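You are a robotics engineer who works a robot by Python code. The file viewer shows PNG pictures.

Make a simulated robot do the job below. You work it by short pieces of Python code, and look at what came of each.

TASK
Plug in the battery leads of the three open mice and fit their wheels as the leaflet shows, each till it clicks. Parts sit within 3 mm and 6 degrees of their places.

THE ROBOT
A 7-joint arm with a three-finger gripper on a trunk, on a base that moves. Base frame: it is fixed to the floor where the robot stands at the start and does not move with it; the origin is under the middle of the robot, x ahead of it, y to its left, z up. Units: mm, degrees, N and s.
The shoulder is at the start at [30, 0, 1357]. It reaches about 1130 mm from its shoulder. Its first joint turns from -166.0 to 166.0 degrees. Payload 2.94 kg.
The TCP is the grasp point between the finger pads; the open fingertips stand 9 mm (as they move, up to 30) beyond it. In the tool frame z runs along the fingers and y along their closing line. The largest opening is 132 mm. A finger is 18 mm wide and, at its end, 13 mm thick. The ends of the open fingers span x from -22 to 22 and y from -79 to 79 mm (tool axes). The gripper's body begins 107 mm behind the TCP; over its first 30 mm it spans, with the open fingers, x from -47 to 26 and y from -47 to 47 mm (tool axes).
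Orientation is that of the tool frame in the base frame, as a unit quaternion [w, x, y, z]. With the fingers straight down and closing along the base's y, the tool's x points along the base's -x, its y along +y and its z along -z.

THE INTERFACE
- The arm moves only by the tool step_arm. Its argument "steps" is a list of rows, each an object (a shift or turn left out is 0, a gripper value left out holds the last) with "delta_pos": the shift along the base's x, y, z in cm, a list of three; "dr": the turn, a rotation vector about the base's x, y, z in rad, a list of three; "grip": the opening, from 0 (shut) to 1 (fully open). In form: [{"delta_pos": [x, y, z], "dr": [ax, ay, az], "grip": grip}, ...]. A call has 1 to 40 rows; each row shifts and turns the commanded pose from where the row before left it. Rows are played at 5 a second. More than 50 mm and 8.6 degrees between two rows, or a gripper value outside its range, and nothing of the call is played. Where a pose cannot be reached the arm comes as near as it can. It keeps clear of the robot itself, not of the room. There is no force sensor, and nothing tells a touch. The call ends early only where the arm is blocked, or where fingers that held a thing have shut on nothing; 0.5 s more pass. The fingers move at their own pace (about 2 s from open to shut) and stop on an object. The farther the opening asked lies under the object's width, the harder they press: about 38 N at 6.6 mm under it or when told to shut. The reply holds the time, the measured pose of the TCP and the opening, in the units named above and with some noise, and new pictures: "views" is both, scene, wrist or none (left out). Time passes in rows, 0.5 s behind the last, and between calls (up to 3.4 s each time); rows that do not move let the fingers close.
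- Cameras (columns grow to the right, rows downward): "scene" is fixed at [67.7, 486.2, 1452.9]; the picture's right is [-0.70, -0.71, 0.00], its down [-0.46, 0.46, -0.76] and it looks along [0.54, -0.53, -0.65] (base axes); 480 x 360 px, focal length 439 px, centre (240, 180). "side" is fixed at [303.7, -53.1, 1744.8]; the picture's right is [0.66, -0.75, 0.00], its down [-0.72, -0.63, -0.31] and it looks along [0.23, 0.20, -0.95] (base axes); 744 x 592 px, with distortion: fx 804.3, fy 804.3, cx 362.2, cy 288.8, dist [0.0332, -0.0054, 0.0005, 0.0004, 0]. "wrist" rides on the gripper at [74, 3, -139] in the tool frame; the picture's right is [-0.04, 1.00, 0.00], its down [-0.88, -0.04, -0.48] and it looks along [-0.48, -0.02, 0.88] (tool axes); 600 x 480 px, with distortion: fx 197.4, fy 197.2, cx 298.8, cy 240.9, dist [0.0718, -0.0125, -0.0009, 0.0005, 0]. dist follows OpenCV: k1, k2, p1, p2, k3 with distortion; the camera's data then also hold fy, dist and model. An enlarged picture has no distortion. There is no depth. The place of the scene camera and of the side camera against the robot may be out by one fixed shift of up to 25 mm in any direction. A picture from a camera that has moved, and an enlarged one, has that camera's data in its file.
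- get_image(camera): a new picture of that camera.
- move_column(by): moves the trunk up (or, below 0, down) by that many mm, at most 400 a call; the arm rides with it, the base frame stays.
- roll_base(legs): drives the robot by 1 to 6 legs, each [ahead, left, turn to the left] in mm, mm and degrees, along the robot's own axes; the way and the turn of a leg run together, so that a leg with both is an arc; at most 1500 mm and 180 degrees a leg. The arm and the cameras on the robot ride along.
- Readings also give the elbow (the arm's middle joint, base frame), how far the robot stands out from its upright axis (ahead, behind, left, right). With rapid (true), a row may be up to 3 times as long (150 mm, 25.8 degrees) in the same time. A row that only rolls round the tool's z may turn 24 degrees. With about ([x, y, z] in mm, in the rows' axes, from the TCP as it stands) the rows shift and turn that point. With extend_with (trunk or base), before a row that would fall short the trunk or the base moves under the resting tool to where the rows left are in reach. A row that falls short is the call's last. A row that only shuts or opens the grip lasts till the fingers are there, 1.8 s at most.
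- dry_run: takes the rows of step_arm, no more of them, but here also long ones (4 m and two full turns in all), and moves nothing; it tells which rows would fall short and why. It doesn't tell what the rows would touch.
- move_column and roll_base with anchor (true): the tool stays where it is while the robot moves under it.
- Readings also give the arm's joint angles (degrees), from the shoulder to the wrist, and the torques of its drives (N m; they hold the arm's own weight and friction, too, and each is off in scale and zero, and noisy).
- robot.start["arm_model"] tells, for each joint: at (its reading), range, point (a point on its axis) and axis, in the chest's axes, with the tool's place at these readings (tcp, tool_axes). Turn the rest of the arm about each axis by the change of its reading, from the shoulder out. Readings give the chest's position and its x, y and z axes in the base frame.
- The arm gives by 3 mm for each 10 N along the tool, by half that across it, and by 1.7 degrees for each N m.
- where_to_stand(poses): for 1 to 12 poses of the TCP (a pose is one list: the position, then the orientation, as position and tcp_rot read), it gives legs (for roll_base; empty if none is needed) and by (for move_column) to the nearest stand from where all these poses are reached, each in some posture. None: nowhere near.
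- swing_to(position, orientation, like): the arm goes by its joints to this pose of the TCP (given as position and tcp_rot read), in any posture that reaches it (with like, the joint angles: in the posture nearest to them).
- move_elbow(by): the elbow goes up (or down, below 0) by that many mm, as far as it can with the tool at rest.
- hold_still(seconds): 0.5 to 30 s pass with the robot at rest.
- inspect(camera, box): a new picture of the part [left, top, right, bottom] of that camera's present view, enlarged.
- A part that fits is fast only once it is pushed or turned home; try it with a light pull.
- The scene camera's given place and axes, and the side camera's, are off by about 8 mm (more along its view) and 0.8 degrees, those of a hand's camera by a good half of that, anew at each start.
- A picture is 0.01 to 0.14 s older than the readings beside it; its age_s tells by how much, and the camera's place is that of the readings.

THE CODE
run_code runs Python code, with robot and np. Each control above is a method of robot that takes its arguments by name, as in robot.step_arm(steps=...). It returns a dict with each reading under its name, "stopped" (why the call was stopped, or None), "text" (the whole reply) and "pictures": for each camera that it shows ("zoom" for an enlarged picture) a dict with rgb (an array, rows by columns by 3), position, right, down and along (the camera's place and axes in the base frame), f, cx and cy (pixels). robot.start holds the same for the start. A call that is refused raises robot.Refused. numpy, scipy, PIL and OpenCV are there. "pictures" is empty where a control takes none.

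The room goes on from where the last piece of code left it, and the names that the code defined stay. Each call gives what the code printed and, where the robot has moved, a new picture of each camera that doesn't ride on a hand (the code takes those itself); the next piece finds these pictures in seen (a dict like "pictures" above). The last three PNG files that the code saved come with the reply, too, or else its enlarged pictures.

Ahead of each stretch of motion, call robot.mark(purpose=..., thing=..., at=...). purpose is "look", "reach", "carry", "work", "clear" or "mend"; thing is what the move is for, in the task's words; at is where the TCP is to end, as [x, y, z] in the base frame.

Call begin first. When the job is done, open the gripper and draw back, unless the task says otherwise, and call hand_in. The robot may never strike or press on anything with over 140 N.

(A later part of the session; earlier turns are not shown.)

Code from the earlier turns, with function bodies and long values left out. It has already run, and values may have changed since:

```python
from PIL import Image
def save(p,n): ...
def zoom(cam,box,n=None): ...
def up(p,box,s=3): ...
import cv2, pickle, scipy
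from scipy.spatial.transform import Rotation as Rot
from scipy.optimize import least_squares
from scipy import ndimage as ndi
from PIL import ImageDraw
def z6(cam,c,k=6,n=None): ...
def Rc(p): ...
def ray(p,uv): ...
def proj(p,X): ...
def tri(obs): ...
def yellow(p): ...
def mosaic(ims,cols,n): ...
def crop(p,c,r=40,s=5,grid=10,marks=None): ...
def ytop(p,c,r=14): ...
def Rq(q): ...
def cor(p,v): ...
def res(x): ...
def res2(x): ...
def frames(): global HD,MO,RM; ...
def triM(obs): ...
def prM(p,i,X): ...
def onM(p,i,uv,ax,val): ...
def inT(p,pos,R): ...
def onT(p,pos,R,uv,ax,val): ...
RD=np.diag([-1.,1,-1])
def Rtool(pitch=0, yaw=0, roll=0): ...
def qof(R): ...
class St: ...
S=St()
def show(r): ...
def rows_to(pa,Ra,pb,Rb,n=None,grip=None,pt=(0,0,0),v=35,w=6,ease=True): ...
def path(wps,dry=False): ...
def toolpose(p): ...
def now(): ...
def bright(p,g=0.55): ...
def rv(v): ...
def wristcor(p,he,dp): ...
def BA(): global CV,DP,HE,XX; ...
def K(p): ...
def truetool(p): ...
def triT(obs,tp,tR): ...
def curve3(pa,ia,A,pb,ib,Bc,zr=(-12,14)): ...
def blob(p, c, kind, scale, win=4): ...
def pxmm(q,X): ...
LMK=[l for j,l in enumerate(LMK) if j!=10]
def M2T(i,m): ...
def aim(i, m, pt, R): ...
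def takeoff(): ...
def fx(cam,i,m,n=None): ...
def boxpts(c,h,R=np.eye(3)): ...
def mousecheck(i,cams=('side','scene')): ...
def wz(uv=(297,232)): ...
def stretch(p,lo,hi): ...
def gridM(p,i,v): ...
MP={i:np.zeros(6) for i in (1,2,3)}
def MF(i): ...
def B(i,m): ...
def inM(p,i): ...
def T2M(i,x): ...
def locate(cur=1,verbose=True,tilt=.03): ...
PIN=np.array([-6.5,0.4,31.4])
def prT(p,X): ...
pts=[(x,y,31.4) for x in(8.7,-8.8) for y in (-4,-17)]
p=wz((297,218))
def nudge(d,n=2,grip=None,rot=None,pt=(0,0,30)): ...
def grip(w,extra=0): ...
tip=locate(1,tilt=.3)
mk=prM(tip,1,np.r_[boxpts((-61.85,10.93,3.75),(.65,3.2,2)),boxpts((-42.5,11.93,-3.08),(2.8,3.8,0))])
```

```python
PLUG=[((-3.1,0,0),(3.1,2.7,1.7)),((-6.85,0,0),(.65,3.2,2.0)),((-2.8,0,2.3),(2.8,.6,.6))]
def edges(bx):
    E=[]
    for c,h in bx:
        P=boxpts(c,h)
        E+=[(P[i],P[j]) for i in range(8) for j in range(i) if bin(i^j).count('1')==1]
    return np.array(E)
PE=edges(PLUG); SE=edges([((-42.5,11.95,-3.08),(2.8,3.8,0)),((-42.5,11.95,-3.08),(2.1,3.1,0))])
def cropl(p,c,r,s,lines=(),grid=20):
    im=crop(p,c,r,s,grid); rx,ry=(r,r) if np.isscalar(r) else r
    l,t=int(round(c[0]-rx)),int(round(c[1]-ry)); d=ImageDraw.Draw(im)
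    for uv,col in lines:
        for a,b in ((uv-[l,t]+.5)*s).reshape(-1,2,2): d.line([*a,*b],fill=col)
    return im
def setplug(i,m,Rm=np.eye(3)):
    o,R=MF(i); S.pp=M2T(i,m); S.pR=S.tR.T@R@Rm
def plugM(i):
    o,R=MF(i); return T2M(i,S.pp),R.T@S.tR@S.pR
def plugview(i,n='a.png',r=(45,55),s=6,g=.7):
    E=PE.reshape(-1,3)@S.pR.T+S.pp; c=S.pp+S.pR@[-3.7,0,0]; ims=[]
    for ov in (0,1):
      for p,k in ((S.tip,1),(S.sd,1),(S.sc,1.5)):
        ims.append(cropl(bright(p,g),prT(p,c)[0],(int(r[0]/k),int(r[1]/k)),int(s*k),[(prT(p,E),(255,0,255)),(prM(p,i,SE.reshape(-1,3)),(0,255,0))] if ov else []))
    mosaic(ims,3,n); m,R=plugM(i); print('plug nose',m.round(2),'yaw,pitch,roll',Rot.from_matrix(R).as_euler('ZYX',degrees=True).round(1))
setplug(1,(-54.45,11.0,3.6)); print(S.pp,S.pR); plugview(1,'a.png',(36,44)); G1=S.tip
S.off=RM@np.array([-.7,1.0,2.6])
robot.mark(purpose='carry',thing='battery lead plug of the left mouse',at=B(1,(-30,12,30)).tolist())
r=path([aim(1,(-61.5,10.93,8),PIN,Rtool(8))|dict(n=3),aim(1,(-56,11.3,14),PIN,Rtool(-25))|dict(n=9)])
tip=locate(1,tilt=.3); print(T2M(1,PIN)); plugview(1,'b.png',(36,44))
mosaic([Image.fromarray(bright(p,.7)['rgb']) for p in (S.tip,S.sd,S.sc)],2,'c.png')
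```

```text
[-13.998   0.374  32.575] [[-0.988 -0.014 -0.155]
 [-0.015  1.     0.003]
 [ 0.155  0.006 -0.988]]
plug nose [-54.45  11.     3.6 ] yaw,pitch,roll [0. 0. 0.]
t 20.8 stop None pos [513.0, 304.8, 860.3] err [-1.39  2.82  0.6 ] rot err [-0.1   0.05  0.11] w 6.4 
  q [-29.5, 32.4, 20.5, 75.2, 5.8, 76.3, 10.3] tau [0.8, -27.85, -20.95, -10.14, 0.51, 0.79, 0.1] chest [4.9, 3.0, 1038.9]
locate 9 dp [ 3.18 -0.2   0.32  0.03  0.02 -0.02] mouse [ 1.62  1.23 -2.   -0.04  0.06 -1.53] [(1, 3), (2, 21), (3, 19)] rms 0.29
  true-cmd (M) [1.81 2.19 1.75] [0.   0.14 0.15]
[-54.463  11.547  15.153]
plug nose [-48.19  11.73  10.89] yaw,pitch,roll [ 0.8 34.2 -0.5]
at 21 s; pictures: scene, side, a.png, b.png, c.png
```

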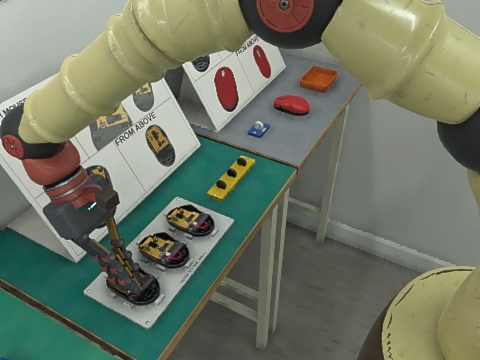

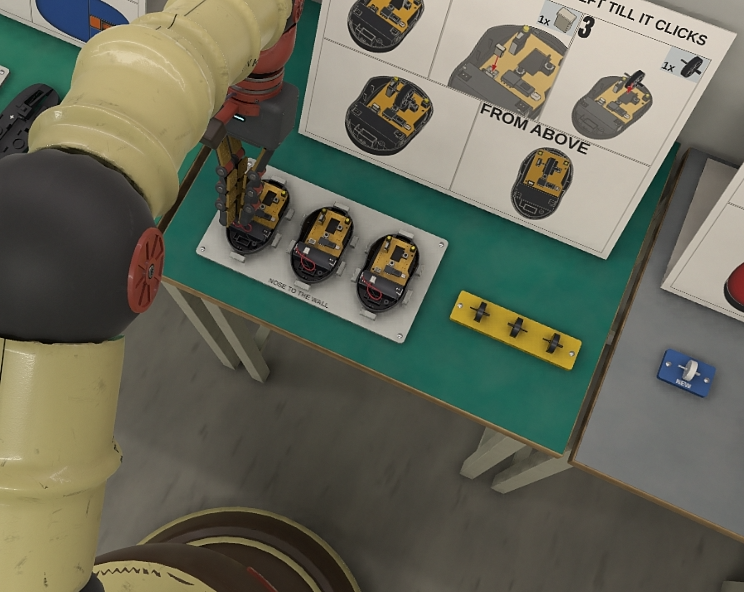

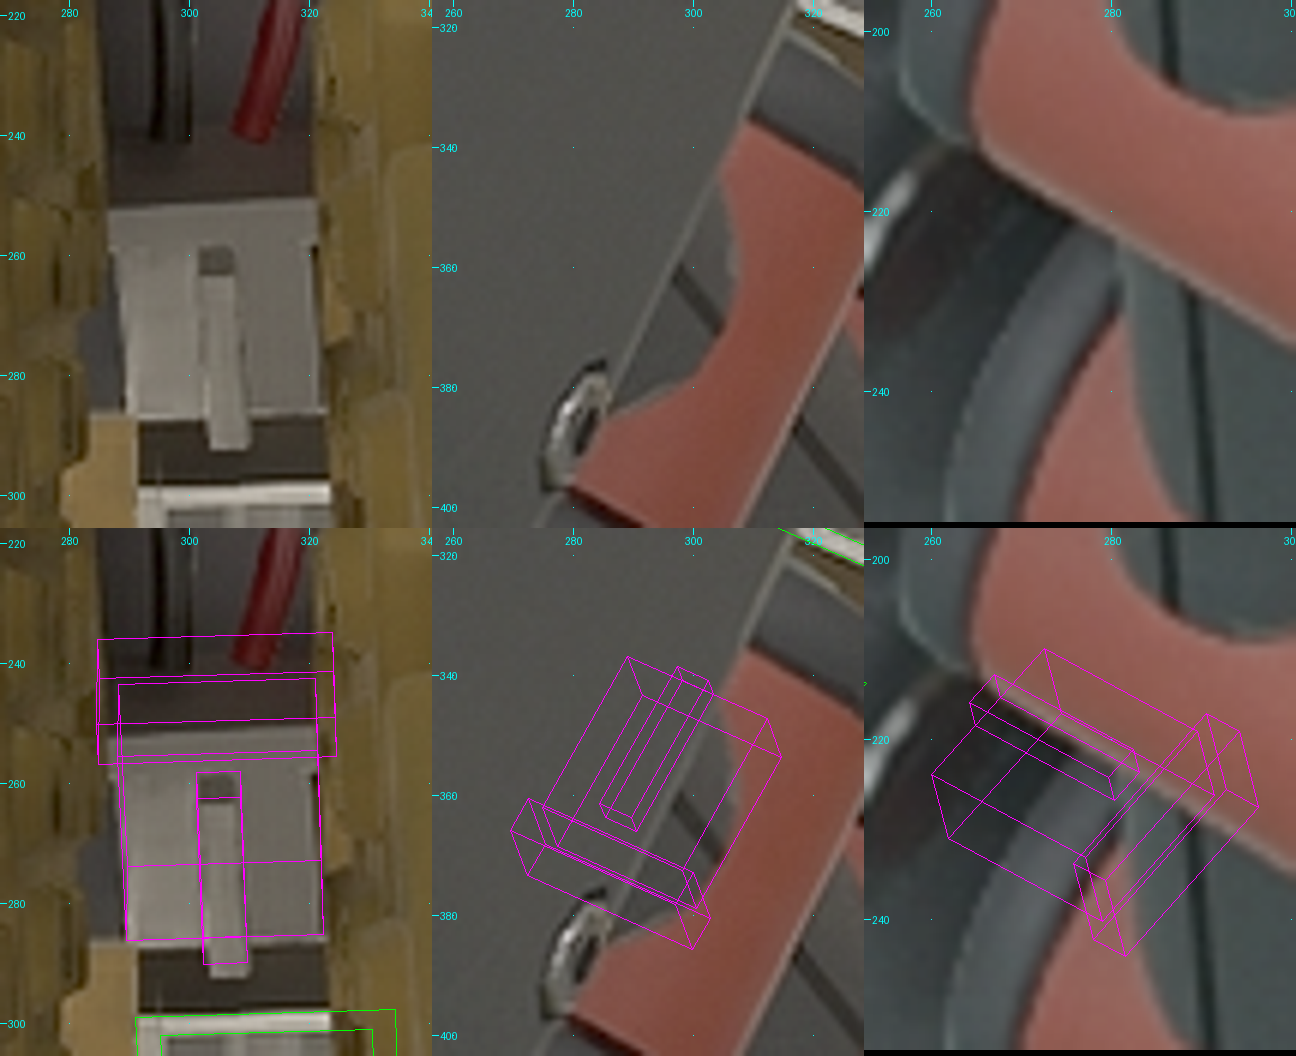

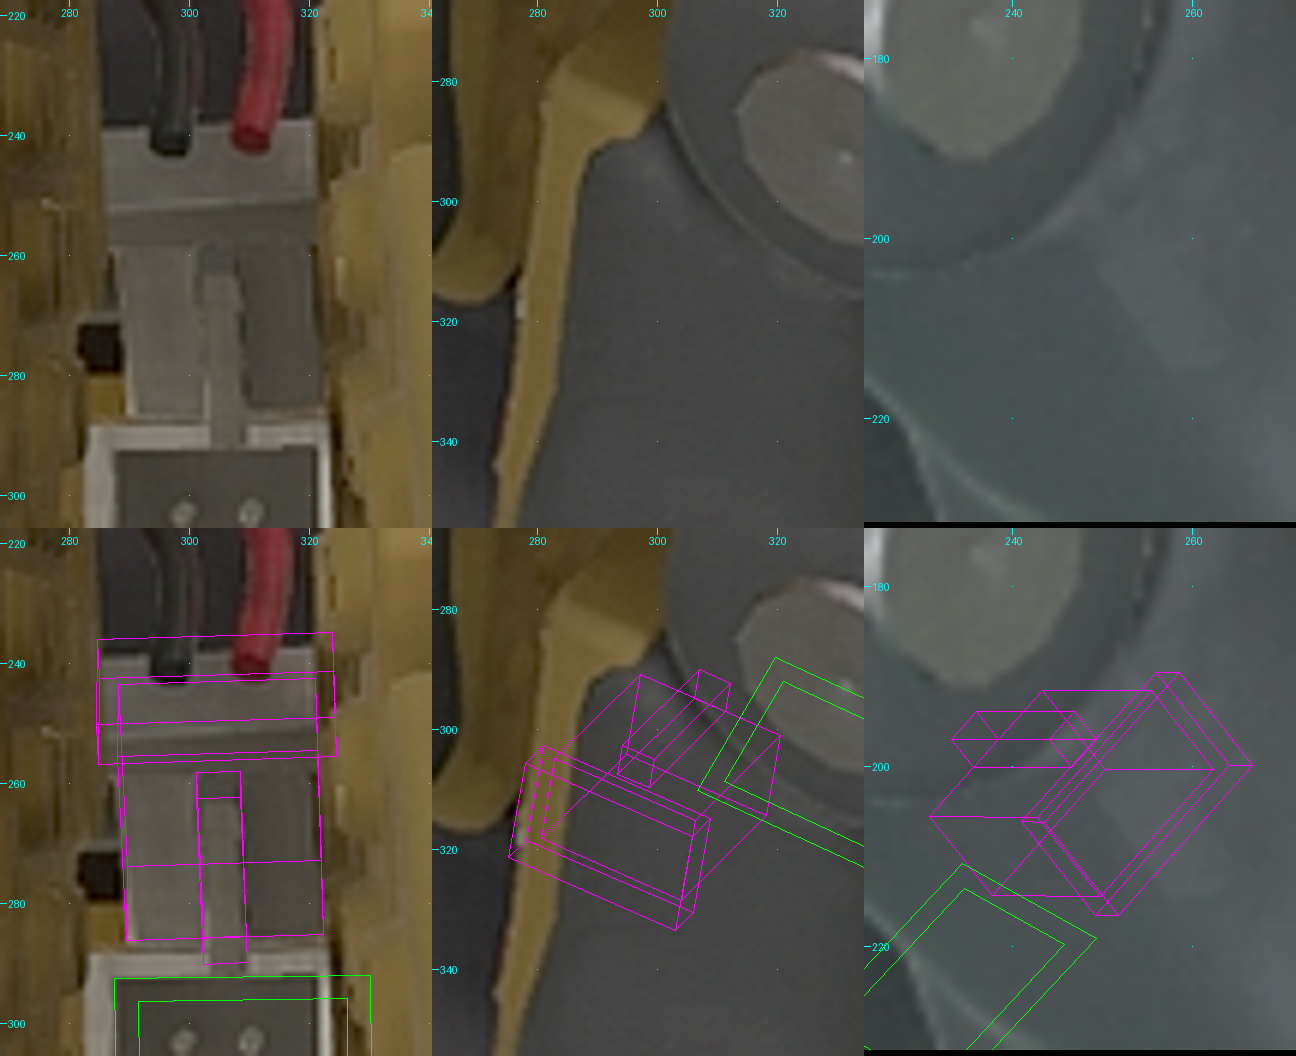

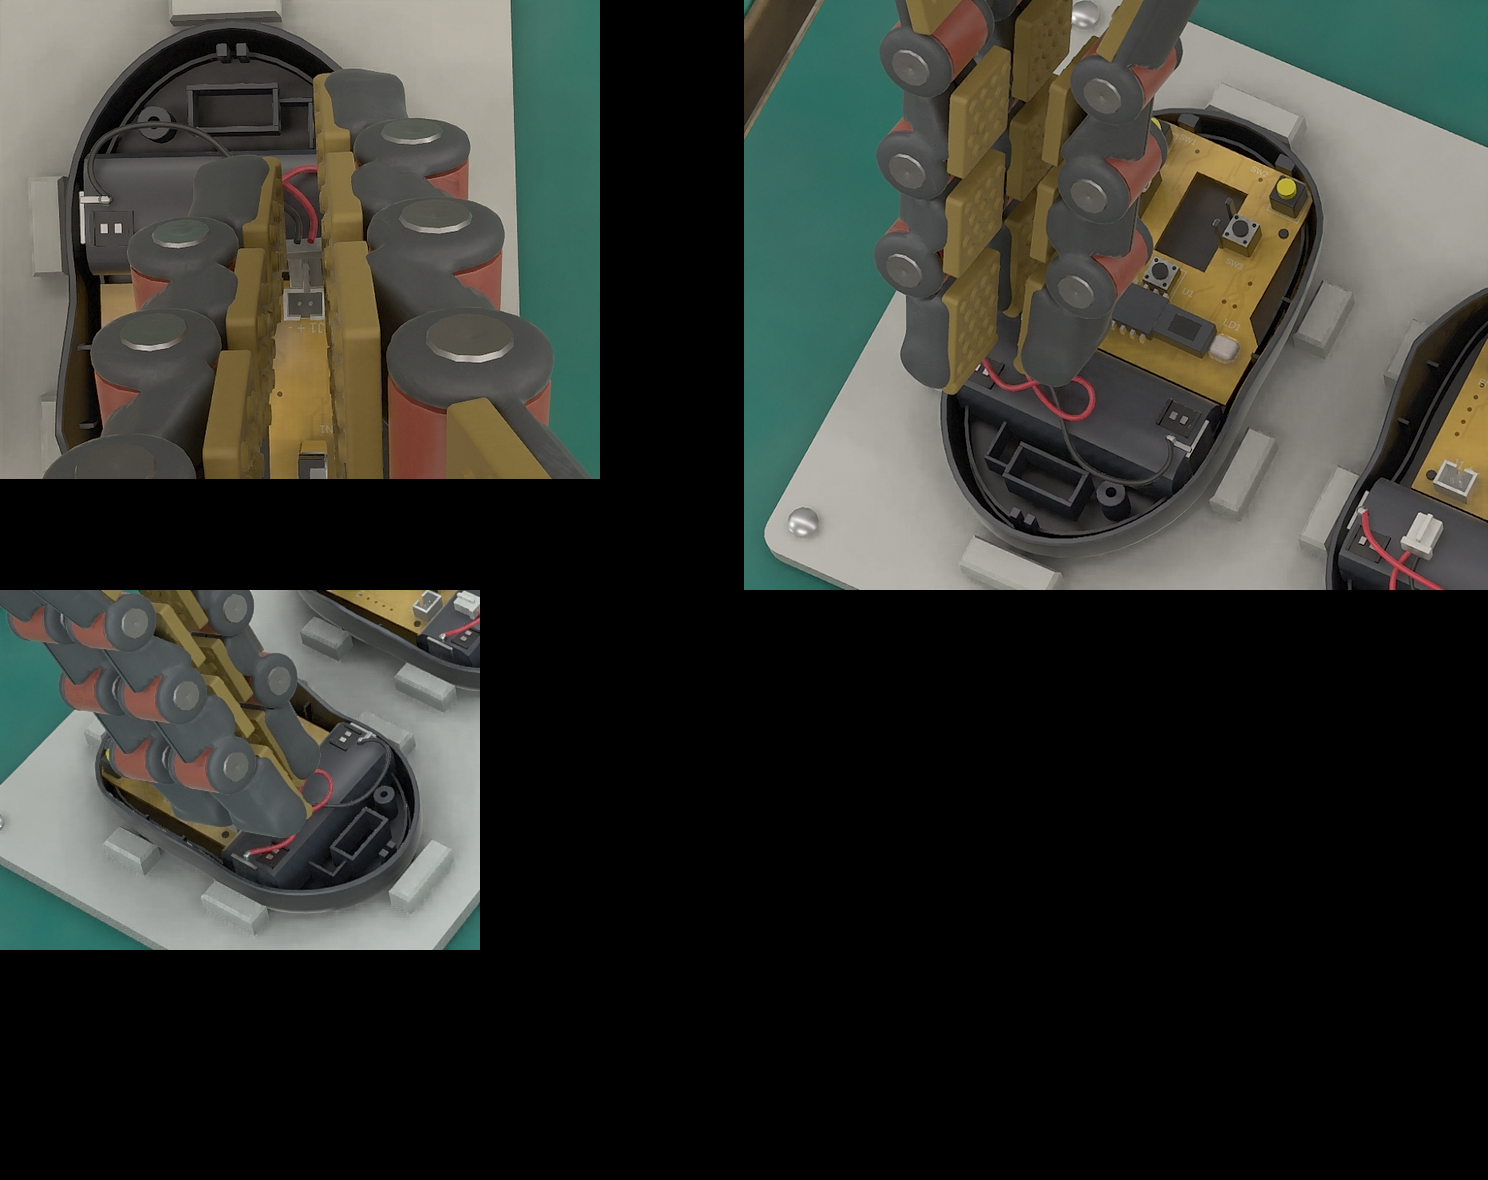

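```python
def ytop2(p,c,r,area):
    l,t=int(round(c[0]))-r,int(round(c[1]))-r
    if l<0 or t<0 or l+2*r>=p['rgb'].shape[1] or t+2*r>=p['rgb'].shape[0]: return None
    a=p['rgb'][t:t+2*r+1,l:l+2*r+1].astype(float)
    hue=(a[...,1]>0.84*a[...,0])&(a[...,2]<0.45*a[...,1])&(a[...,1]>60)
    if hue.sum()<15: return None
    g=np.percentile(a[...,1][hue],80)
    m=ndi.binary_opening(ndi.binary_fill_holes(hue&(a[...,1]>0.84*g))); L,n=ndi.label(m)
    if n==0: return None
    i=1+np.argmax(ndi.sum(m,L,range(1,n+1))); yy,xx=np.nonzero(L==i)
    if not .8<len(xx)/area<1.15: return None
    return (l+xx.mean(),t+yy.mean())
CIR=np.array([[np.cos(t),np.sin(t),0] for t in np.linspace(0,2*np.pi,24,endpoint=False)])
def detect(p,q,kind,X,win):
    c=proj(q,X)[0]-.5; sc=pxmm(q,X)
    if kind=='Y': b=ytop2(p,c,int(2.4*sc+win),cv2.contourArea(proj(q,X+1.72*CIR).astype(np.float32)))
    else: b=blob(p,c,kind,sc,win)
    return None if b is None or np.hypot(*(b-c))>win else np.array(b)
def locate(cur=1,verbose=True,tilt=.02):
    S.n+=1; n=S.n; DP[n]=np.zeros(6)
    wf=robot.get_image(camera='wrist')['pictures']['wrist']; wf['cam']='wrist'; wf['pose']=n
    pics=[]
    for i in (1,2,3):
        for c in ([-12,0,-4],[-48,0,-3]):
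            uv=prM(wf,i,c)[0]
            if 5<uv[0]<595 and 5<uv[1]<400:
                p=z6('wrist',uv); p['pose']=n; pics.append((p,i))
    S.sd=fx('side',cur,(-38,3,2)); S.sc=fx('scene',cur,(-38,3,2)); pics+=[(S.sd,cur),(S.sc,cur)]
    m0=MP[cur].copy()*[1,1,0,0,0,1]; MP[cur]=m0.copy()
    def solve(obs,sp,fm):
        def res(d):
            DP[n]=d[:6]; MP[cur]=d[6:]; q={id(p):inM(p,i) for p,i in pics}
            r=np.array([(proj(q[id(p)],X)[0]-.5-b)/sg for p,i,X,b,sg in obs]); a=(r**2).sum(1,keepdims=True)/4+1e-9
            S.e=r*np.array([o[4] for o in obs])[:,None]
            return np.concatenate([(r*np.sqrt(2*(np.sqrt(1+a)-1)/a)).ravel(),d[:3]/1.5,d[3:6]/sp,(d[6:]-m0)/np.array([.4,.4,tilt,tilt,tilt,.5])/fm])
        s=least_squares(res,np.r_[DP[n],MP[cur]]); res(s.x); return S.e
    for stage,win in enumerate((26,6,4,2.5)):
        obs=[]
        for p,i in pics:
            q=inM(p,i)
            for kind,X in LMK:
                if stage==0 and (kind!='Y' or p['cam']!='wrist'): continue
                b=detect(p,q,kind,X,win if p['cam']!='scene' else min(win,4))
                if b is not None and (stage<3 or np.hypot(*(b+.5-proj(q,X)[0]))<1.0): obs.append((p,i,X,b,.5 if kind=='W' else .25))
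        e=solve(obs,(.06,.1,.15,.15)[stage],(.2,1,1,1)[stage])
    tp,tR=truetool(wf); S.tp,S.tR,S.wf,S.pics=tp,tR,wf,pics; S.tip=wz()
    if verbose:
        print('locate',n,'dp',DP[n].round(2),'mouse',MP[cur].round(2),[(i,sum(o[1]==i for o in obs)) for i in (1,2,3)],'rms',np.sqrt((e**2).mean()).round(2))
        print('  true-cmd (M)',(RM.T@(tp+tR@[0,0,30]-S.pos-S.R@[0,0,30])).round(2),(RM.T@np.degrees(Rot.from_matrix(tR@S.R.T).as_rotvec())).round(2))
    return S.tip
MP[1]=np.array([.8,.3,0,0,0,-.75])
PLUG=[((-3.05,0,0),(3.05,2.7,1.7)),((-6.7,0,0),(.6,3.2,2.0)),((-2.85,0,2.3),(2.85,.6,.6))]; PE=edges(PLUG); S.pp=S.pp+S.pR@[.2,0,0]
locate(1); print(T2M(1,PIN))
def plugview(i,n='a.png',r=(40,55),s=7,g=.7,dy=0):
    E=PE.reshape(-1,3)@S.pR.T+S.pp; p=S.tip
    mosaic([cropl(bright(p,g),(304,268+dy),r,s,[(prT(p,E),(255,0,255)),(prM(p,i,SE.reshape(-1,3)),(0,255,0))] if ov else [],10) for ov in (0,1)],2,n)
    m,R=plugM(i); print('plug nose',m.round(2),'yaw,pitch,roll',Rot.from_matrix(R).as_euler('ZYX',degrees=True).round(1),'E',(m+R@[0,0,-1.7]).round(2),'PIN',T2M(i,PIN).round(2))
plugview(1,dy=12)
```

```text
locate 10 dp [ 3.12 -0.19  0.5   0.08  0.   -0.01] mouse [ 0.82  0.5   0.    0.    0.   -1.15] [(1, 9), (2, 18), (3, 16)] rms 0.1
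  true-cmd (M) [1.77 2.24 1.93] [0.04 0.11 0.16]
[-53.618  12.437  13.331]
plug nose [-47.18  12.58   8.95] yaw,pitch,roll [ 0.5 34.2 -0.5] E [-48.14  12.55   7.54] PIN [-53.62  12.44  13.33]
at 21 s; pictures: a.png
```

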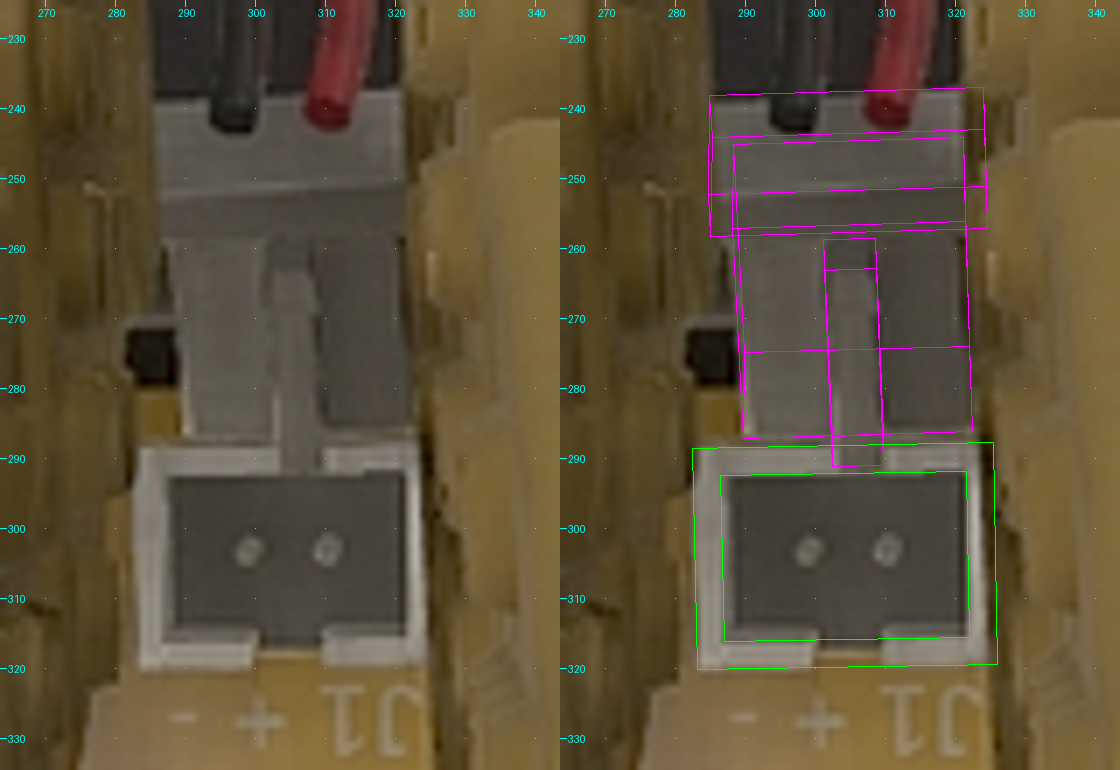

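```python
SE=edges([((-42.5,12,-3.05),(2.8,3.8,0)),((-42.5,12,-3.05),(2.0,3.0,0))])
def Rt(i,pitch=0,yaw=0,roll=0):
    return MF(i)[1]@rv([0,0,yaw])@rv([roll,0,0])@rv([0,-pitch,0])@RD
takeoff(); Ept=S.pp+S.pR@[0,0,-1.7]
r=path([aim(1,(-42.6,11.9,-1.3),Ept,Rt(1,-33,0.5))|dict(n=6)])
locate(1); plugview(1); print('finger corner',T2M(1,(-21,3.1,31.6)),T2M(1,(-21,16.1,31.6)))
crop(bright(S.sc,.6),prM(S.sc,1,(-35,22,0))[0],(90,65),6,20).save('b.png')
```

```text
t 22.3 stop None pos [522.6, 305.5, 849.9] err [-1.98  1.25 -0.34] rot err [-0.23 -0.22  0.24] w 6.4 
  q [-28.6, 40.2, 18.0, 68.3, 6.7, 85.3, 10.5] tau [1.37, -30.47, -21.89, -10.4, 0.58, 0.92, 0.12] chest [5.1, 3.1, 1038.9]
Traceback (most recent call last):
  File "code34", line 7, in <module>
    locate(1); plugview(1); print('finger corner',T2M(1,(-21,3.1,31.6)),T2M(1,(-21,16.1,31.6)))
    ~~~~~~^^^
  File "code33", line 46, in locate
    e=solve(obs,(.06,.1,.15,.15)[stage],(.2,1,1,1)[stage])
  File "code33", line 37, in solve
    s=least_squares(res,np.r_[DP[n],MP[cur]]); res(s.x); return S.e
  File "code33", line 34, in res
    r=np.array([(proj(q[id(p)],X)[0]-.5-b)/sg for p,i,X,b,sg in obs]); a=(r**2).sum(1,keepdims=True)/4+1e-9
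                                                                         ~~~~~~~~~~^^^^^^^^^^^^^^^^^
numpy.exceptions.AxisError: axis 1 is out of bounds for array of dimension 1
at 22 s; pictures: scene, side, 197_zoom.png, 198_zoom.png, 199_zoom.png
```

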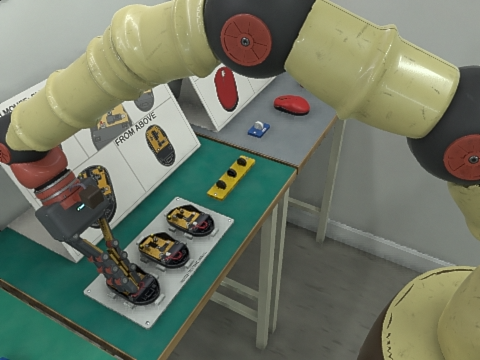

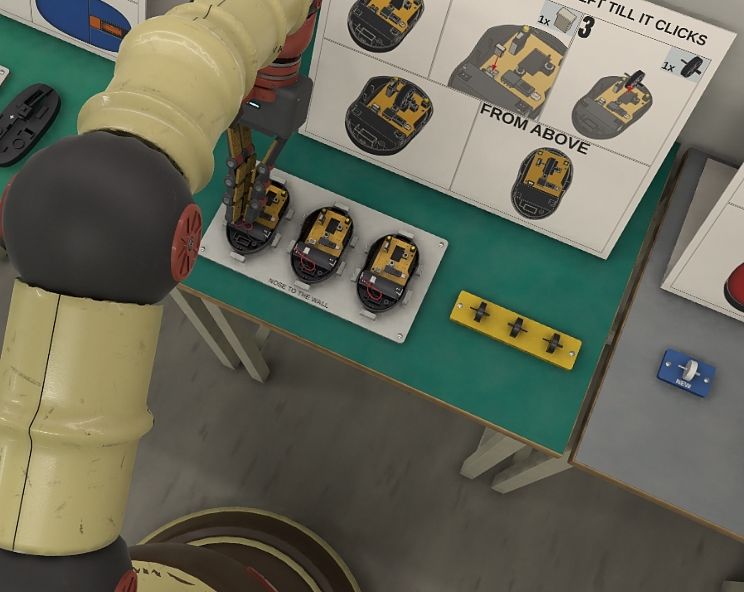

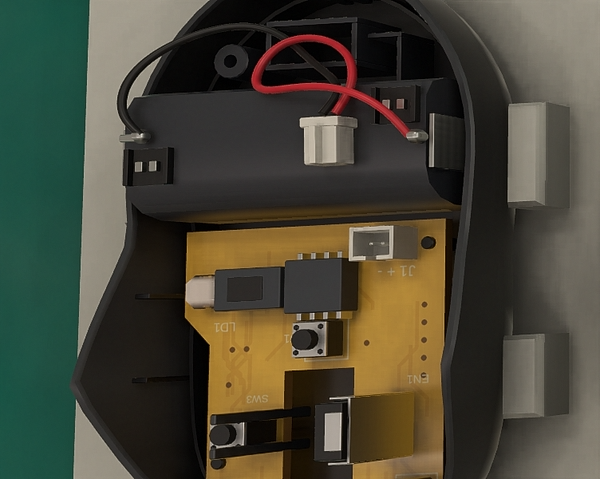

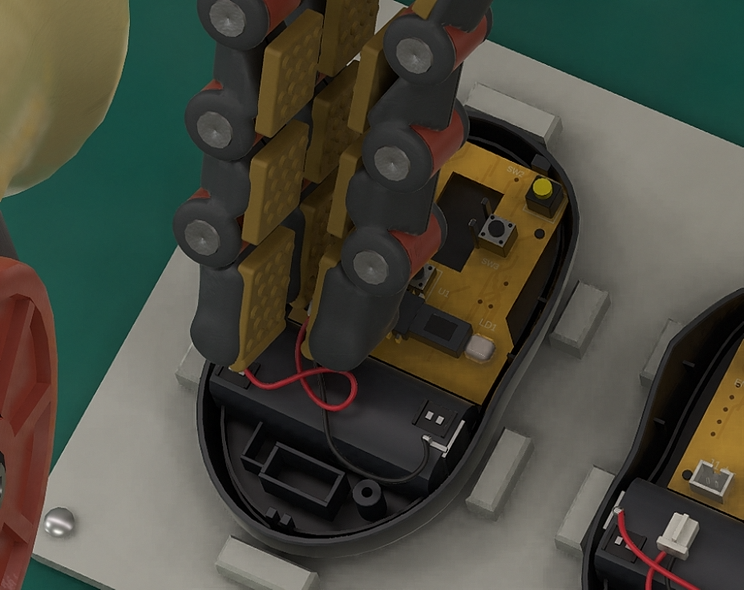

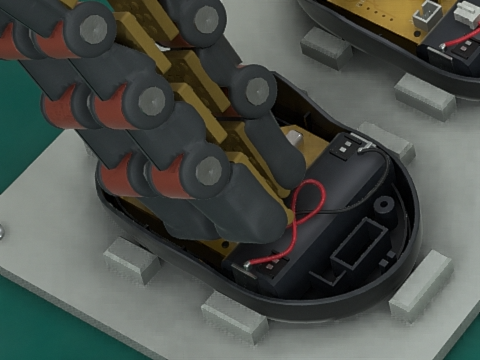

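```python
def coarse(pics,n,rng=4.5):
    g=np.arange(-rng,rng+.01,.3); D=np.stack(np.meshgrid(g,g,g,indexing='ij'),-1).reshape(-1,3); sc=np.zeros(len(D))
    for p,i in pics:
        if p['cam']!='wrist': continue
        q=K(p); k=pxmm(q,B(i,(-30,0,-8))); a=p['rgb'].astype(float); R=a[...,0]
        pcb=ndi.gaussian_filter(((R>110)&(a[...,2]<.55*R)).astype(float),.8*k)
        dog=ndi.gaussian_filter(R,.35*k)-ndi.gaussian_filter(R,.8*k)
        maps={'V':np.clip(-dog,0,14)/14*(pcb>.75),'W':np.clip(dog,0,40)/40*(pcb<.1),'Y':ndi.gaussian_filter(((a[...,1]>.84*R)&(a[...,2]<.45*a[...,1])&(a[...,1]>120)).astype(float),.9*k)}
        for kind,X in LMK:
            uv=proj(q,B(i,X)-D)-.5; sc+=ndi.map_coordinates(maps[kind],[uv[:,1],uv[:,0]],order=1)
    DP[n][:3]+=D[sc.argmax()]; return sc.max()
def locate(cur=1,verbose=True,tilt=.02):
    S.n+=1; n=S.n; DP[n]=np.zeros(6)
    wf=robot.get_image(camera='wrist')['pictures']['wrist']; wf['cam']='wrist'; wf['pose']=n
    pics=[]
    for i in (1,2,3):
        for c in ([-12,0,-4],[-48,0,-3]):
            uv=prM(wf,i,c)[0]
            if 5<uv[0]<595 and 5<uv[1]<400:
                p=z6('wrist',uv); p['pose']=n; pics.append((p,i))
    S.sd=fx('side',cur,(-38,3,2)); S.sc=fx('scene',cur,(-38,3,2)); pics+=[(S.sd,cur),(S.sc,cur)]
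    m0=MP[cur].copy()*[1,1,0,0,0,1]; MP[cur]=m0.copy(); cs=coarse(pics,n)
    def solve(obs,sp,fm):
        def res(d):
            DP[n]=d[:6]; MP[cur]=d[6:]; q={id(p):inM(p,i) for p,i in pics}
            r=np.array([(proj(q[id(p)],X)[0]-.5-b)/sg for p,i,X,b,sg in obs]); a=(r**2).sum(1,keepdims=True)/4+1e-9
            S.e=r*np.array([o[4] for o in obs])[:,None]
            return np.concatenate([(r*np.sqrt(2*(np.sqrt(1+a)-1)/a)).ravel(),d[:3]/1.5,d[3:6]/sp,(d[6:]-m0)/np.array([.4,.4,tilt,tilt,tilt,.5])/fm])
        s=least_squares(res,np.r_[DP[n],MP[cur]]); res(s.x); return S.e
    for stage,win in enumerate((7,5,4,2.5)):
        obs=[]
        for p,i in pics:
            q=inM(p,i)
            for kind,X in LMK:
                b=detect(p,q,kind,X,win if p['cam']!='scene' else min(win,4))
                if b is not None and (stage<3 or np.hypot(*(b+.5-proj(q,X)[0]))<1.0): obs.append((p,i,X,b,.5 if kind=='W' else .25))
        e=solve(obs,.15,1)
    tp,tR=truetool(wf); S.tp,S.tR,S.wf,S.pics=tp,tR,wf,pics; S.tip=wz()
    if verbose:
        print('locate',n,round(cs,1),'dp',DP[n].round(2),'mouse',MP[cur].round(2),[(i,sum(o[1]==i for o in obs)) for i in (1,2,3)],'rms',np.sqrt((e**2).mean()).round(2))
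        print('  true-cmd (M)',(RM.T@(tp+tR@[0,0,30]-S.pos-S.R@[0,0,30])).round(2),(RM.T@np.degrees(Rot.from_matrix(tR@S.R.T).as_rotvec())).round(2))
    return S.tip
locate(1); plugview(1); print('finger corner',T2M(1,(-21,3.1,31.6)),T2M(1,(-21,16.1,31.6)))
crop(bright(S.sc,.6),prM(S.sc,1,(-35,22,0))[0],(90,65),6,20).save('b.png')
```

```text
locate 12 43.5 dp [ 4.69  0.73  0.26  0.03  0.02 -0.08] mouse [ 0.84  0.48  0.   -0.    0.   -1.13] [(1, 3), (2, 18), (3, 16)] rms 0.1
  true-cmd (M) [2.36 0.89 1.07] [-0.21 -0.2   0.11]
plug nose [-40.84  10.57  -0.85] yaw,pitch,roll [-0.9 41.6 -1.3] E [-41.97  10.55  -2.12] PIN [-46.66  10.58   4.32]
finger corner [-34.589  13.336  -3.688] [-34.688  26.335  -3.743]
at 22 s; pictures: a.png, b.png
```

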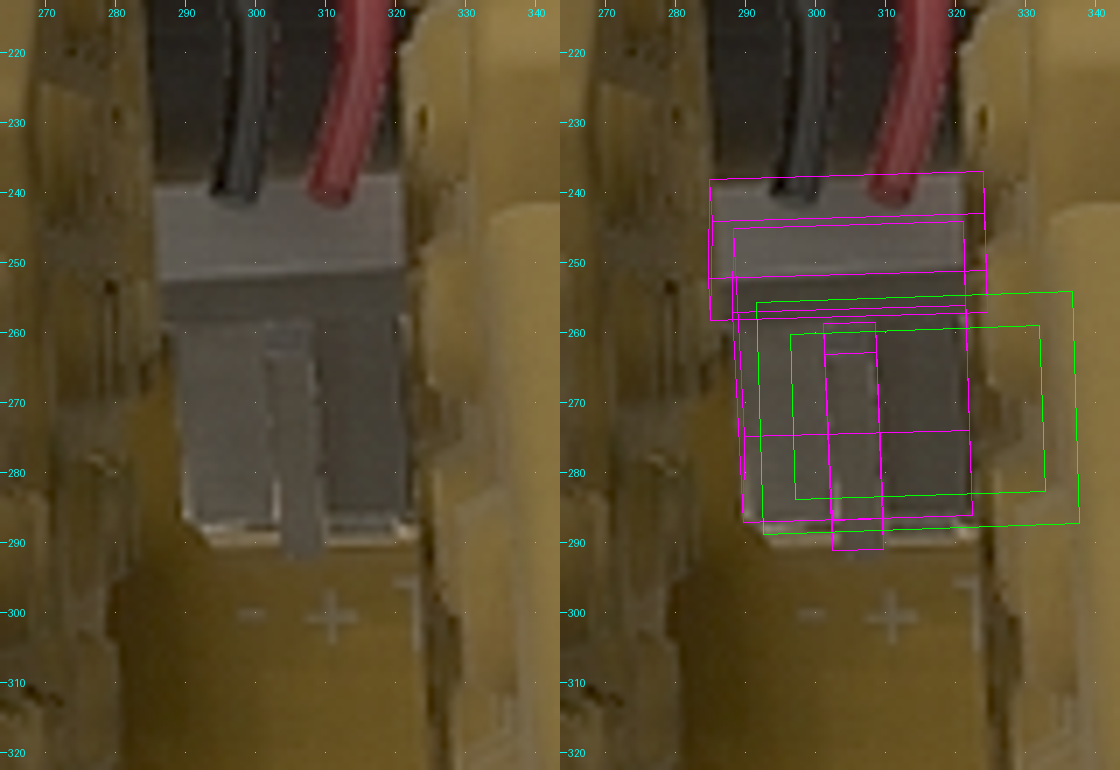

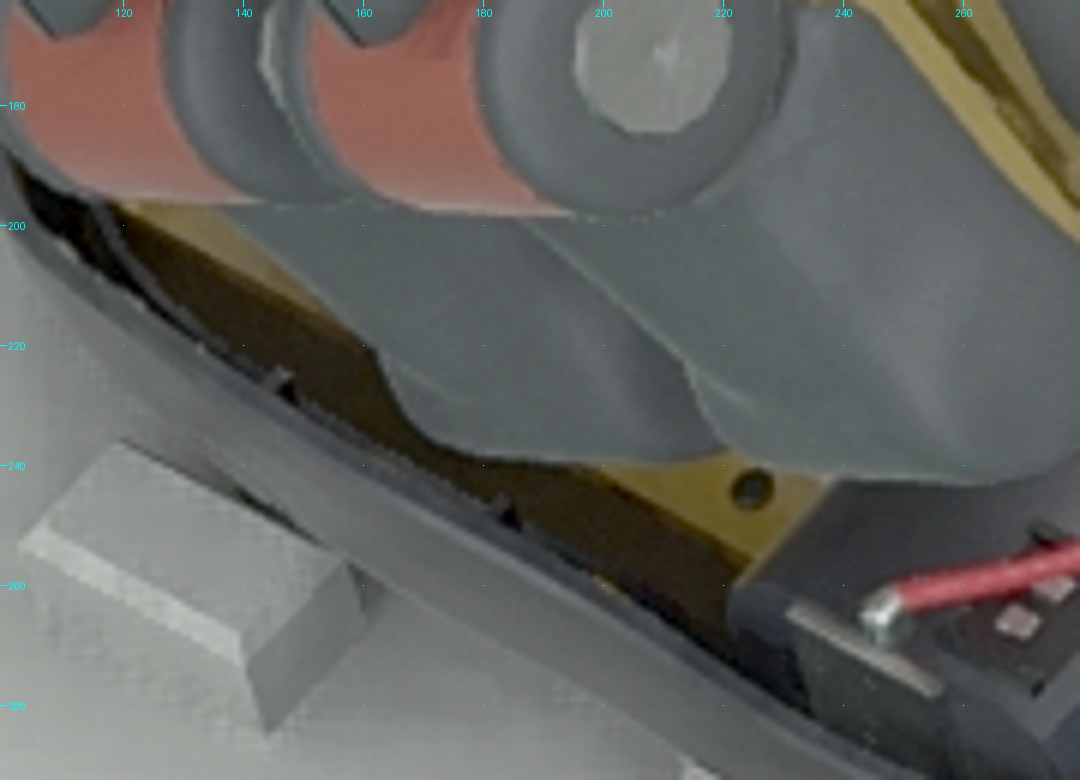

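```python
r=nudge((-0.5,1.4,-0.6),3)
locate(1); plugview(1); print('finger corner',T2M(1,(-21,3.1,31.6)),T2M(1,(-21,16.1,31.6)))
```

```text
t 23.2 stop None pos [522.3, 305.8, 849.9] err [-1.4   0.35  0.26] rot err [-0.16 -0.43  0.36] w 6.4 
  q [-28.7, 40.0, 18.0, 68.4, 6.8, 85.2, 10.6] tau [0.92, -30.4, -21.45, -9.79, 0.54, 0.95, 0.14] chest [5.1, 3.1, 1038.9]
locate 13 44.1 dp [ 3.77  0.51 -1.    0.15  0.08 -0.04] mouse [ 0.84  0.32  0.   -0.    0.   -1.49] [(1, 4), (2, 18), (3, 16)] rms 0.15
  true-cmd (M) [2.09 1.22 2.2 ] [-0.16 -0.23  0.12]
plug nose [-41.71  12.46  -0.32] yaw,pitch,roll [-0.5 41.6 -1.2] E [-42.84  12.44  -1.59] PIN [-47.54  12.43   4.85]
finger corner [-35.481  15.27   -3.15 ] [-35.665  28.269  -3.194]
at 23 s; pictures: scene, side, a.png
```

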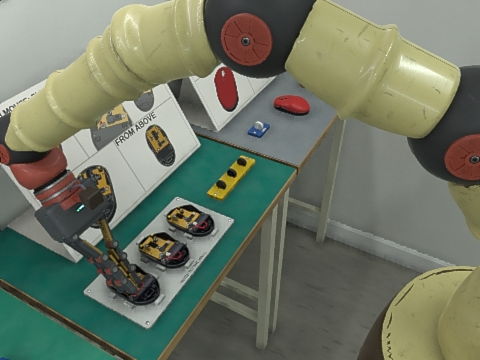

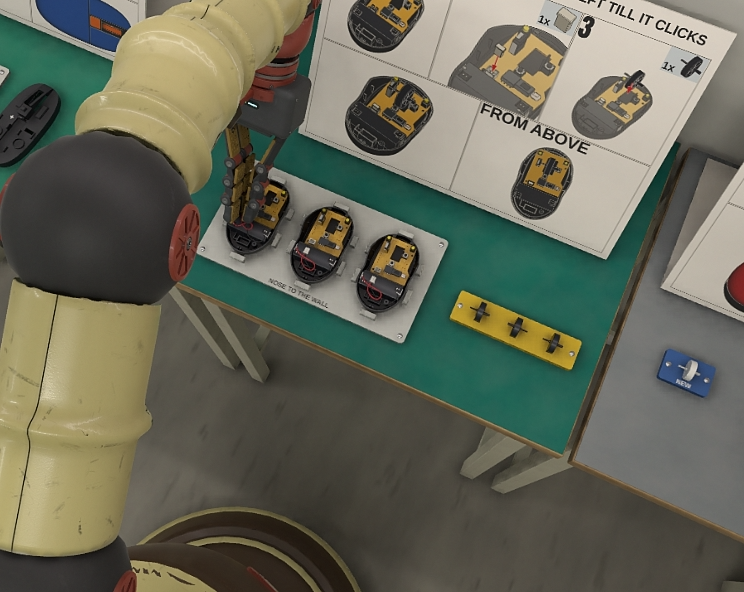

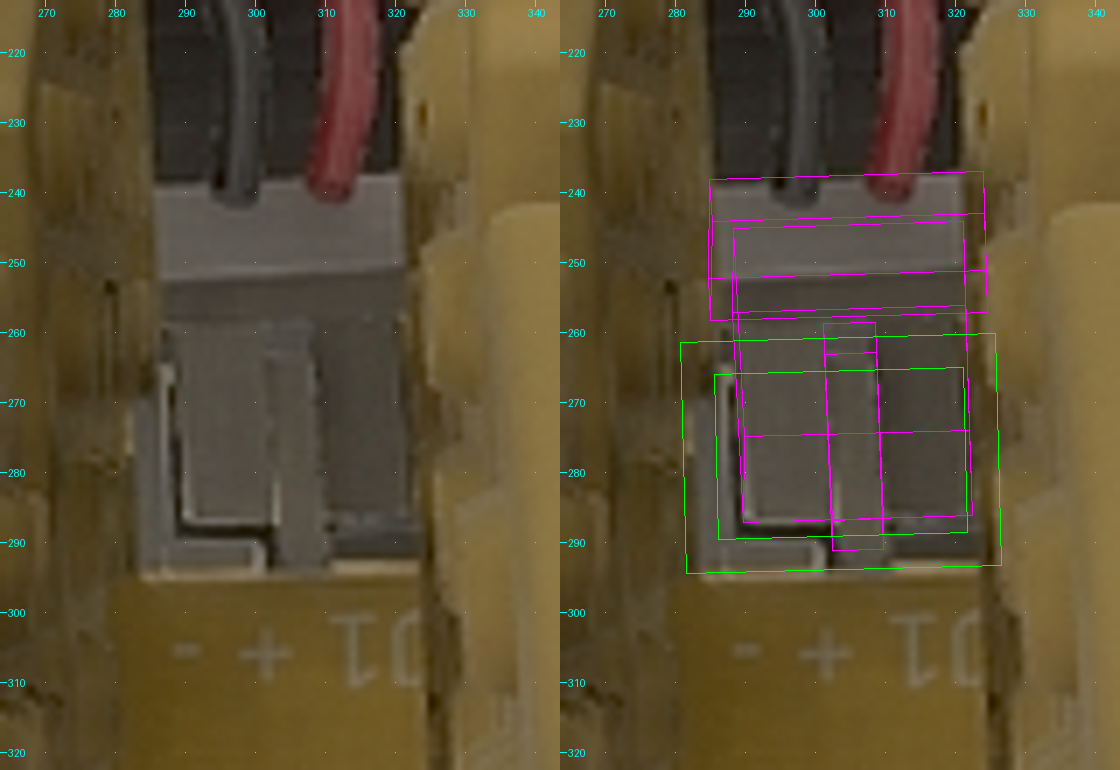

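```python
def blob(p,c,kind,scale,win=4):
    r=int(win+1.6*scale+2); l,t=int(round(c[0]))-r,int(round(c[1]))-r
    if l<0 or t<0 or l+2*r+1>p['rgb'].shape[1] or t+2*r+1>p['rgb'].shape[0]: return None
    a=p['rgb'][t:t+2*r+1,l:l+2*r+1].astype(float)
    yy,xx=np.mgrid[:2*r+1,:2*r+1]; dd=np.hypot(xx+l-c[0],yy+t-c[1])
    g={'V':-a[...,0],'W':a[...,0],'P':a[...,2]}[kind]
    s=ndi.gaussian_filter(g,.25*scale)-ndi.gaussian_filter(g,.6*scale); s[dd>win]=-1e9
    j,i=np.unravel_index(s.argmax(),s.shape)
    if dd[j,i]>win-.8: return None
    d2=np.hypot(xx-i,yy-j)
    if kind=='V':
        ring=(d2>.8*scale)&(d2<1.05*scale); bg=np.median(g[ring])
        if -bg<65 or np.median(a[...,2][ring])>-.5*bg or np.percentile(g[ring],92)-bg>-.15*bg or g[j,i]-bg<-.22*bg: return None
        thr=bg+.4*(g[j,i]-bg); lim=.85*scale
    elif kind=='P':
        ring=(d2>.8*scale)&(d2<1.1*scale); bg=np.median(g[ring])
        if scale<4.5 or bg>.5*np.median(a[...,0][ring]) or g[j,i]-bg<20 or np.percentile(g[ring],92)-bg>.35*(g[j,i]-bg): return None
        thr=bg+.4*(g[j,i]-bg); lim=.85*scale
    else:
        if g[j,i]<90: return None
        thr=.8*np.median(g[d2<.3*scale]); lim=1.4*scale
    L,n=ndi.label(g>thr); m=L==L[j,i]
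    if L[j,i]==0 or d2[m].max()>lim: return None
    w=(g-thr)*m if kind!='W' else np.clip((g-thr)/12,0,1)*m
    return (l+(w*xx).sum()/w.sum(),t+(w*yy).sum()/w.sum())
for uv in [(301.3,305.7),(290,305.8)]:
    X=onM(S.tip,1,uv,2,-8.0); o=[]
    for p,i in S.pics:
        if i!=1:
            b=detect(p,inM(p,i),'P',X,5)
            if b is not None: o.append(onM(p,i,b,2,-8.0))
    print(X,np.array(o))
    if o: LMK.append(('P',np.mean(o,0)))
locate(1); plugview(1)
r=nudge((0,-0.1,-2.6),4)
locate(1); plugview(1); print('finger corner',T2M(1,(-21,3.1,31.6)),T2M(1,(-21,16.1,31.6)))
```

```text
[-38.021  11.315  -8.   ] [[-37.887  11.144  -8.   ]
 [-37.877  11.152  -8.   ]
 [-37.885  11.145  -8.   ]
 [-37.859  11.168  -8.   ]]
[-38.055   9.364  -8.   ] [[-38.031   9.139  -8.   ]
 [-38.045   9.145  -8.   ]
 [-38.031   9.164  -8.   ]
 [-38.018   9.161  -8.   ]]
Traceback (most recent call last):
  File "code37", line 35, in <module>
    locate(1); plugview(1)
    ~~~~~~^^^
  File "code35", line 23, in locate
    m0=MP[cur].copy()*[1,1,0,0,0,1]; MP[cur]=m0.copy(); cs=coarse(pics,n)
                                                           ~~~~~~^^^^^^^^
  File "code35", line 11, in coarse
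    uv=proj(q,B(i,X)-D)-.5; sc+=ndi.map_coordinates(maps[kind],[uv[:,1],uv[:,0]],order=1)
                                                    ~~~~^^^^^^
KeyError: 'P'
at 23 s; pictures: 229_zoom.png, 230_zoom.png, 231_zoom.png
```

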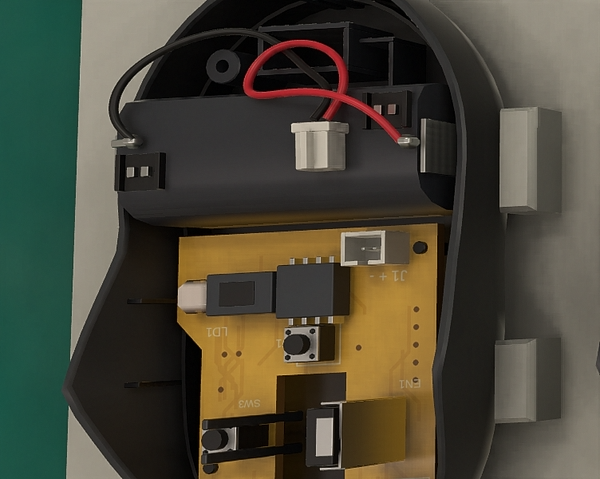

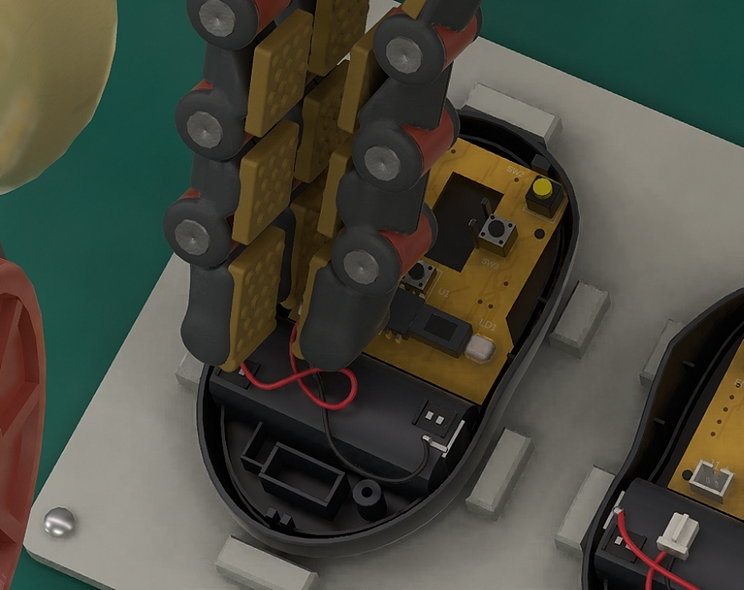

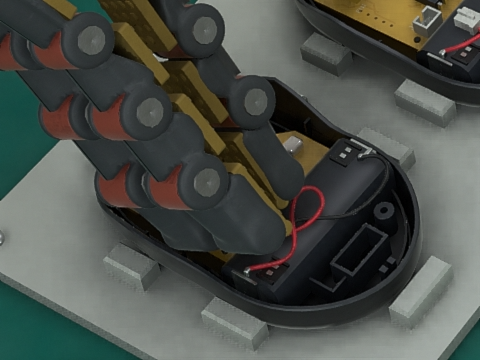

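```python
def coarse(pics,n,rng=6.):
    g=np.arange(-rng,rng+.01,.33); D=np.stack(np.meshgrid(g,g,g,indexing='ij'),-1).reshape(-1,3); sc=np.zeros(len(D))
    for p,i in pics:
        if p['cam']!='wrist': continue
        q=K(p); k=pxmm(q,B(i,(-30,0,-8))); a=p['rgb'].astype(float); R=a[...,0]
        pcb=ndi.gaussian_filter(((R>90)&(a[...,2]<.55*R)).astype(float),.8*k)
        dog=ndi.gaussian_filter(R,.35*k)-ndi.gaussian_filter(R,.8*k)
        maps={'V':np.clip(-dog,0,14)/14*(pcb>.7),'W':np.clip(dog,0,40)/40*(pcb<.1),'Y':ndi.gaussian_filter(((a[...,1]>.84*R)&(a[...,2]<.45*a[...,1])&(a[...,1]>120)).astype(float),.9*k)}
        for kind,X in LMK:
            if kind in maps:
                uv=proj(q,B(i,X)-D)-.5; sc+=ndi.map_coordinates(maps[kind],[uv[:,1],uv[:,0]],order=1)
    DP[n][:3]+=D[sc.argmax()]; return sc.max()
locate(1); plugview(1)
r=nudge((0,-0.15,-2.6),4)
locate(1); plugview(1); print('finger corner',T2M(1,(-21,3.1,31.6)),T2M(1,(-21,16.1,31.6)))
```

```text
locate 15 44.3 dp [ 3.77  0.47 -1.17  0.11  0.06 -0.03] mouse [ 0.82  0.5   0.   -0.    0.   -1.13] [(1, 12), (2, 22), (3, 20)] rms 0.1
  true-cmd (M) [2.08 1.17 2.02] [-0.2  -0.23  0.12]
plug nose [-41.61  12.23  -0.49] yaw,pitch,roll [-0.9 41.6 -1.3] E [-42.74  12.21  -1.76] PIN [-47.44  12.23   4.68]
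t 24.3 stop None pos [522.1, 306.4, 846.7] err [-1.65  1.09 -0.34] rot err [-0.27 -0.45  0.39] w 6.4 
  q [-28.7, 40.3, 18.1, 68.3, 6.8, 85.0, 10.6] tau [2.26, -29.6, -21.16, -9.65, 0.61, 0.81, 0.08] chest [5.0, 3.1, 1038.9]
locate 16 44.2 dp [ 1.66  0.5  -0.04  0.06  0.13 -0.08] mouse [ 0.8   0.72  0.01 -0.    0.   -1.05] [(1, 11), (2, 24), (3, 21)] rms 0.15
  true-cmd (M) [2.39 1.53 1.74] [-0.18 -0.22  0.14]
plug nose [-41.27  12.23  -3.38] yaw,pitch,roll [-0.9 41.6 -1.2] E [-42.4   12.22  -4.65] PIN [-47.1   12.24   1.79]
finger corner [-35.022  14.994  -6.219] [-35.109  27.994  -6.267]
at 24 s; pictures: scene, side, a.png
```

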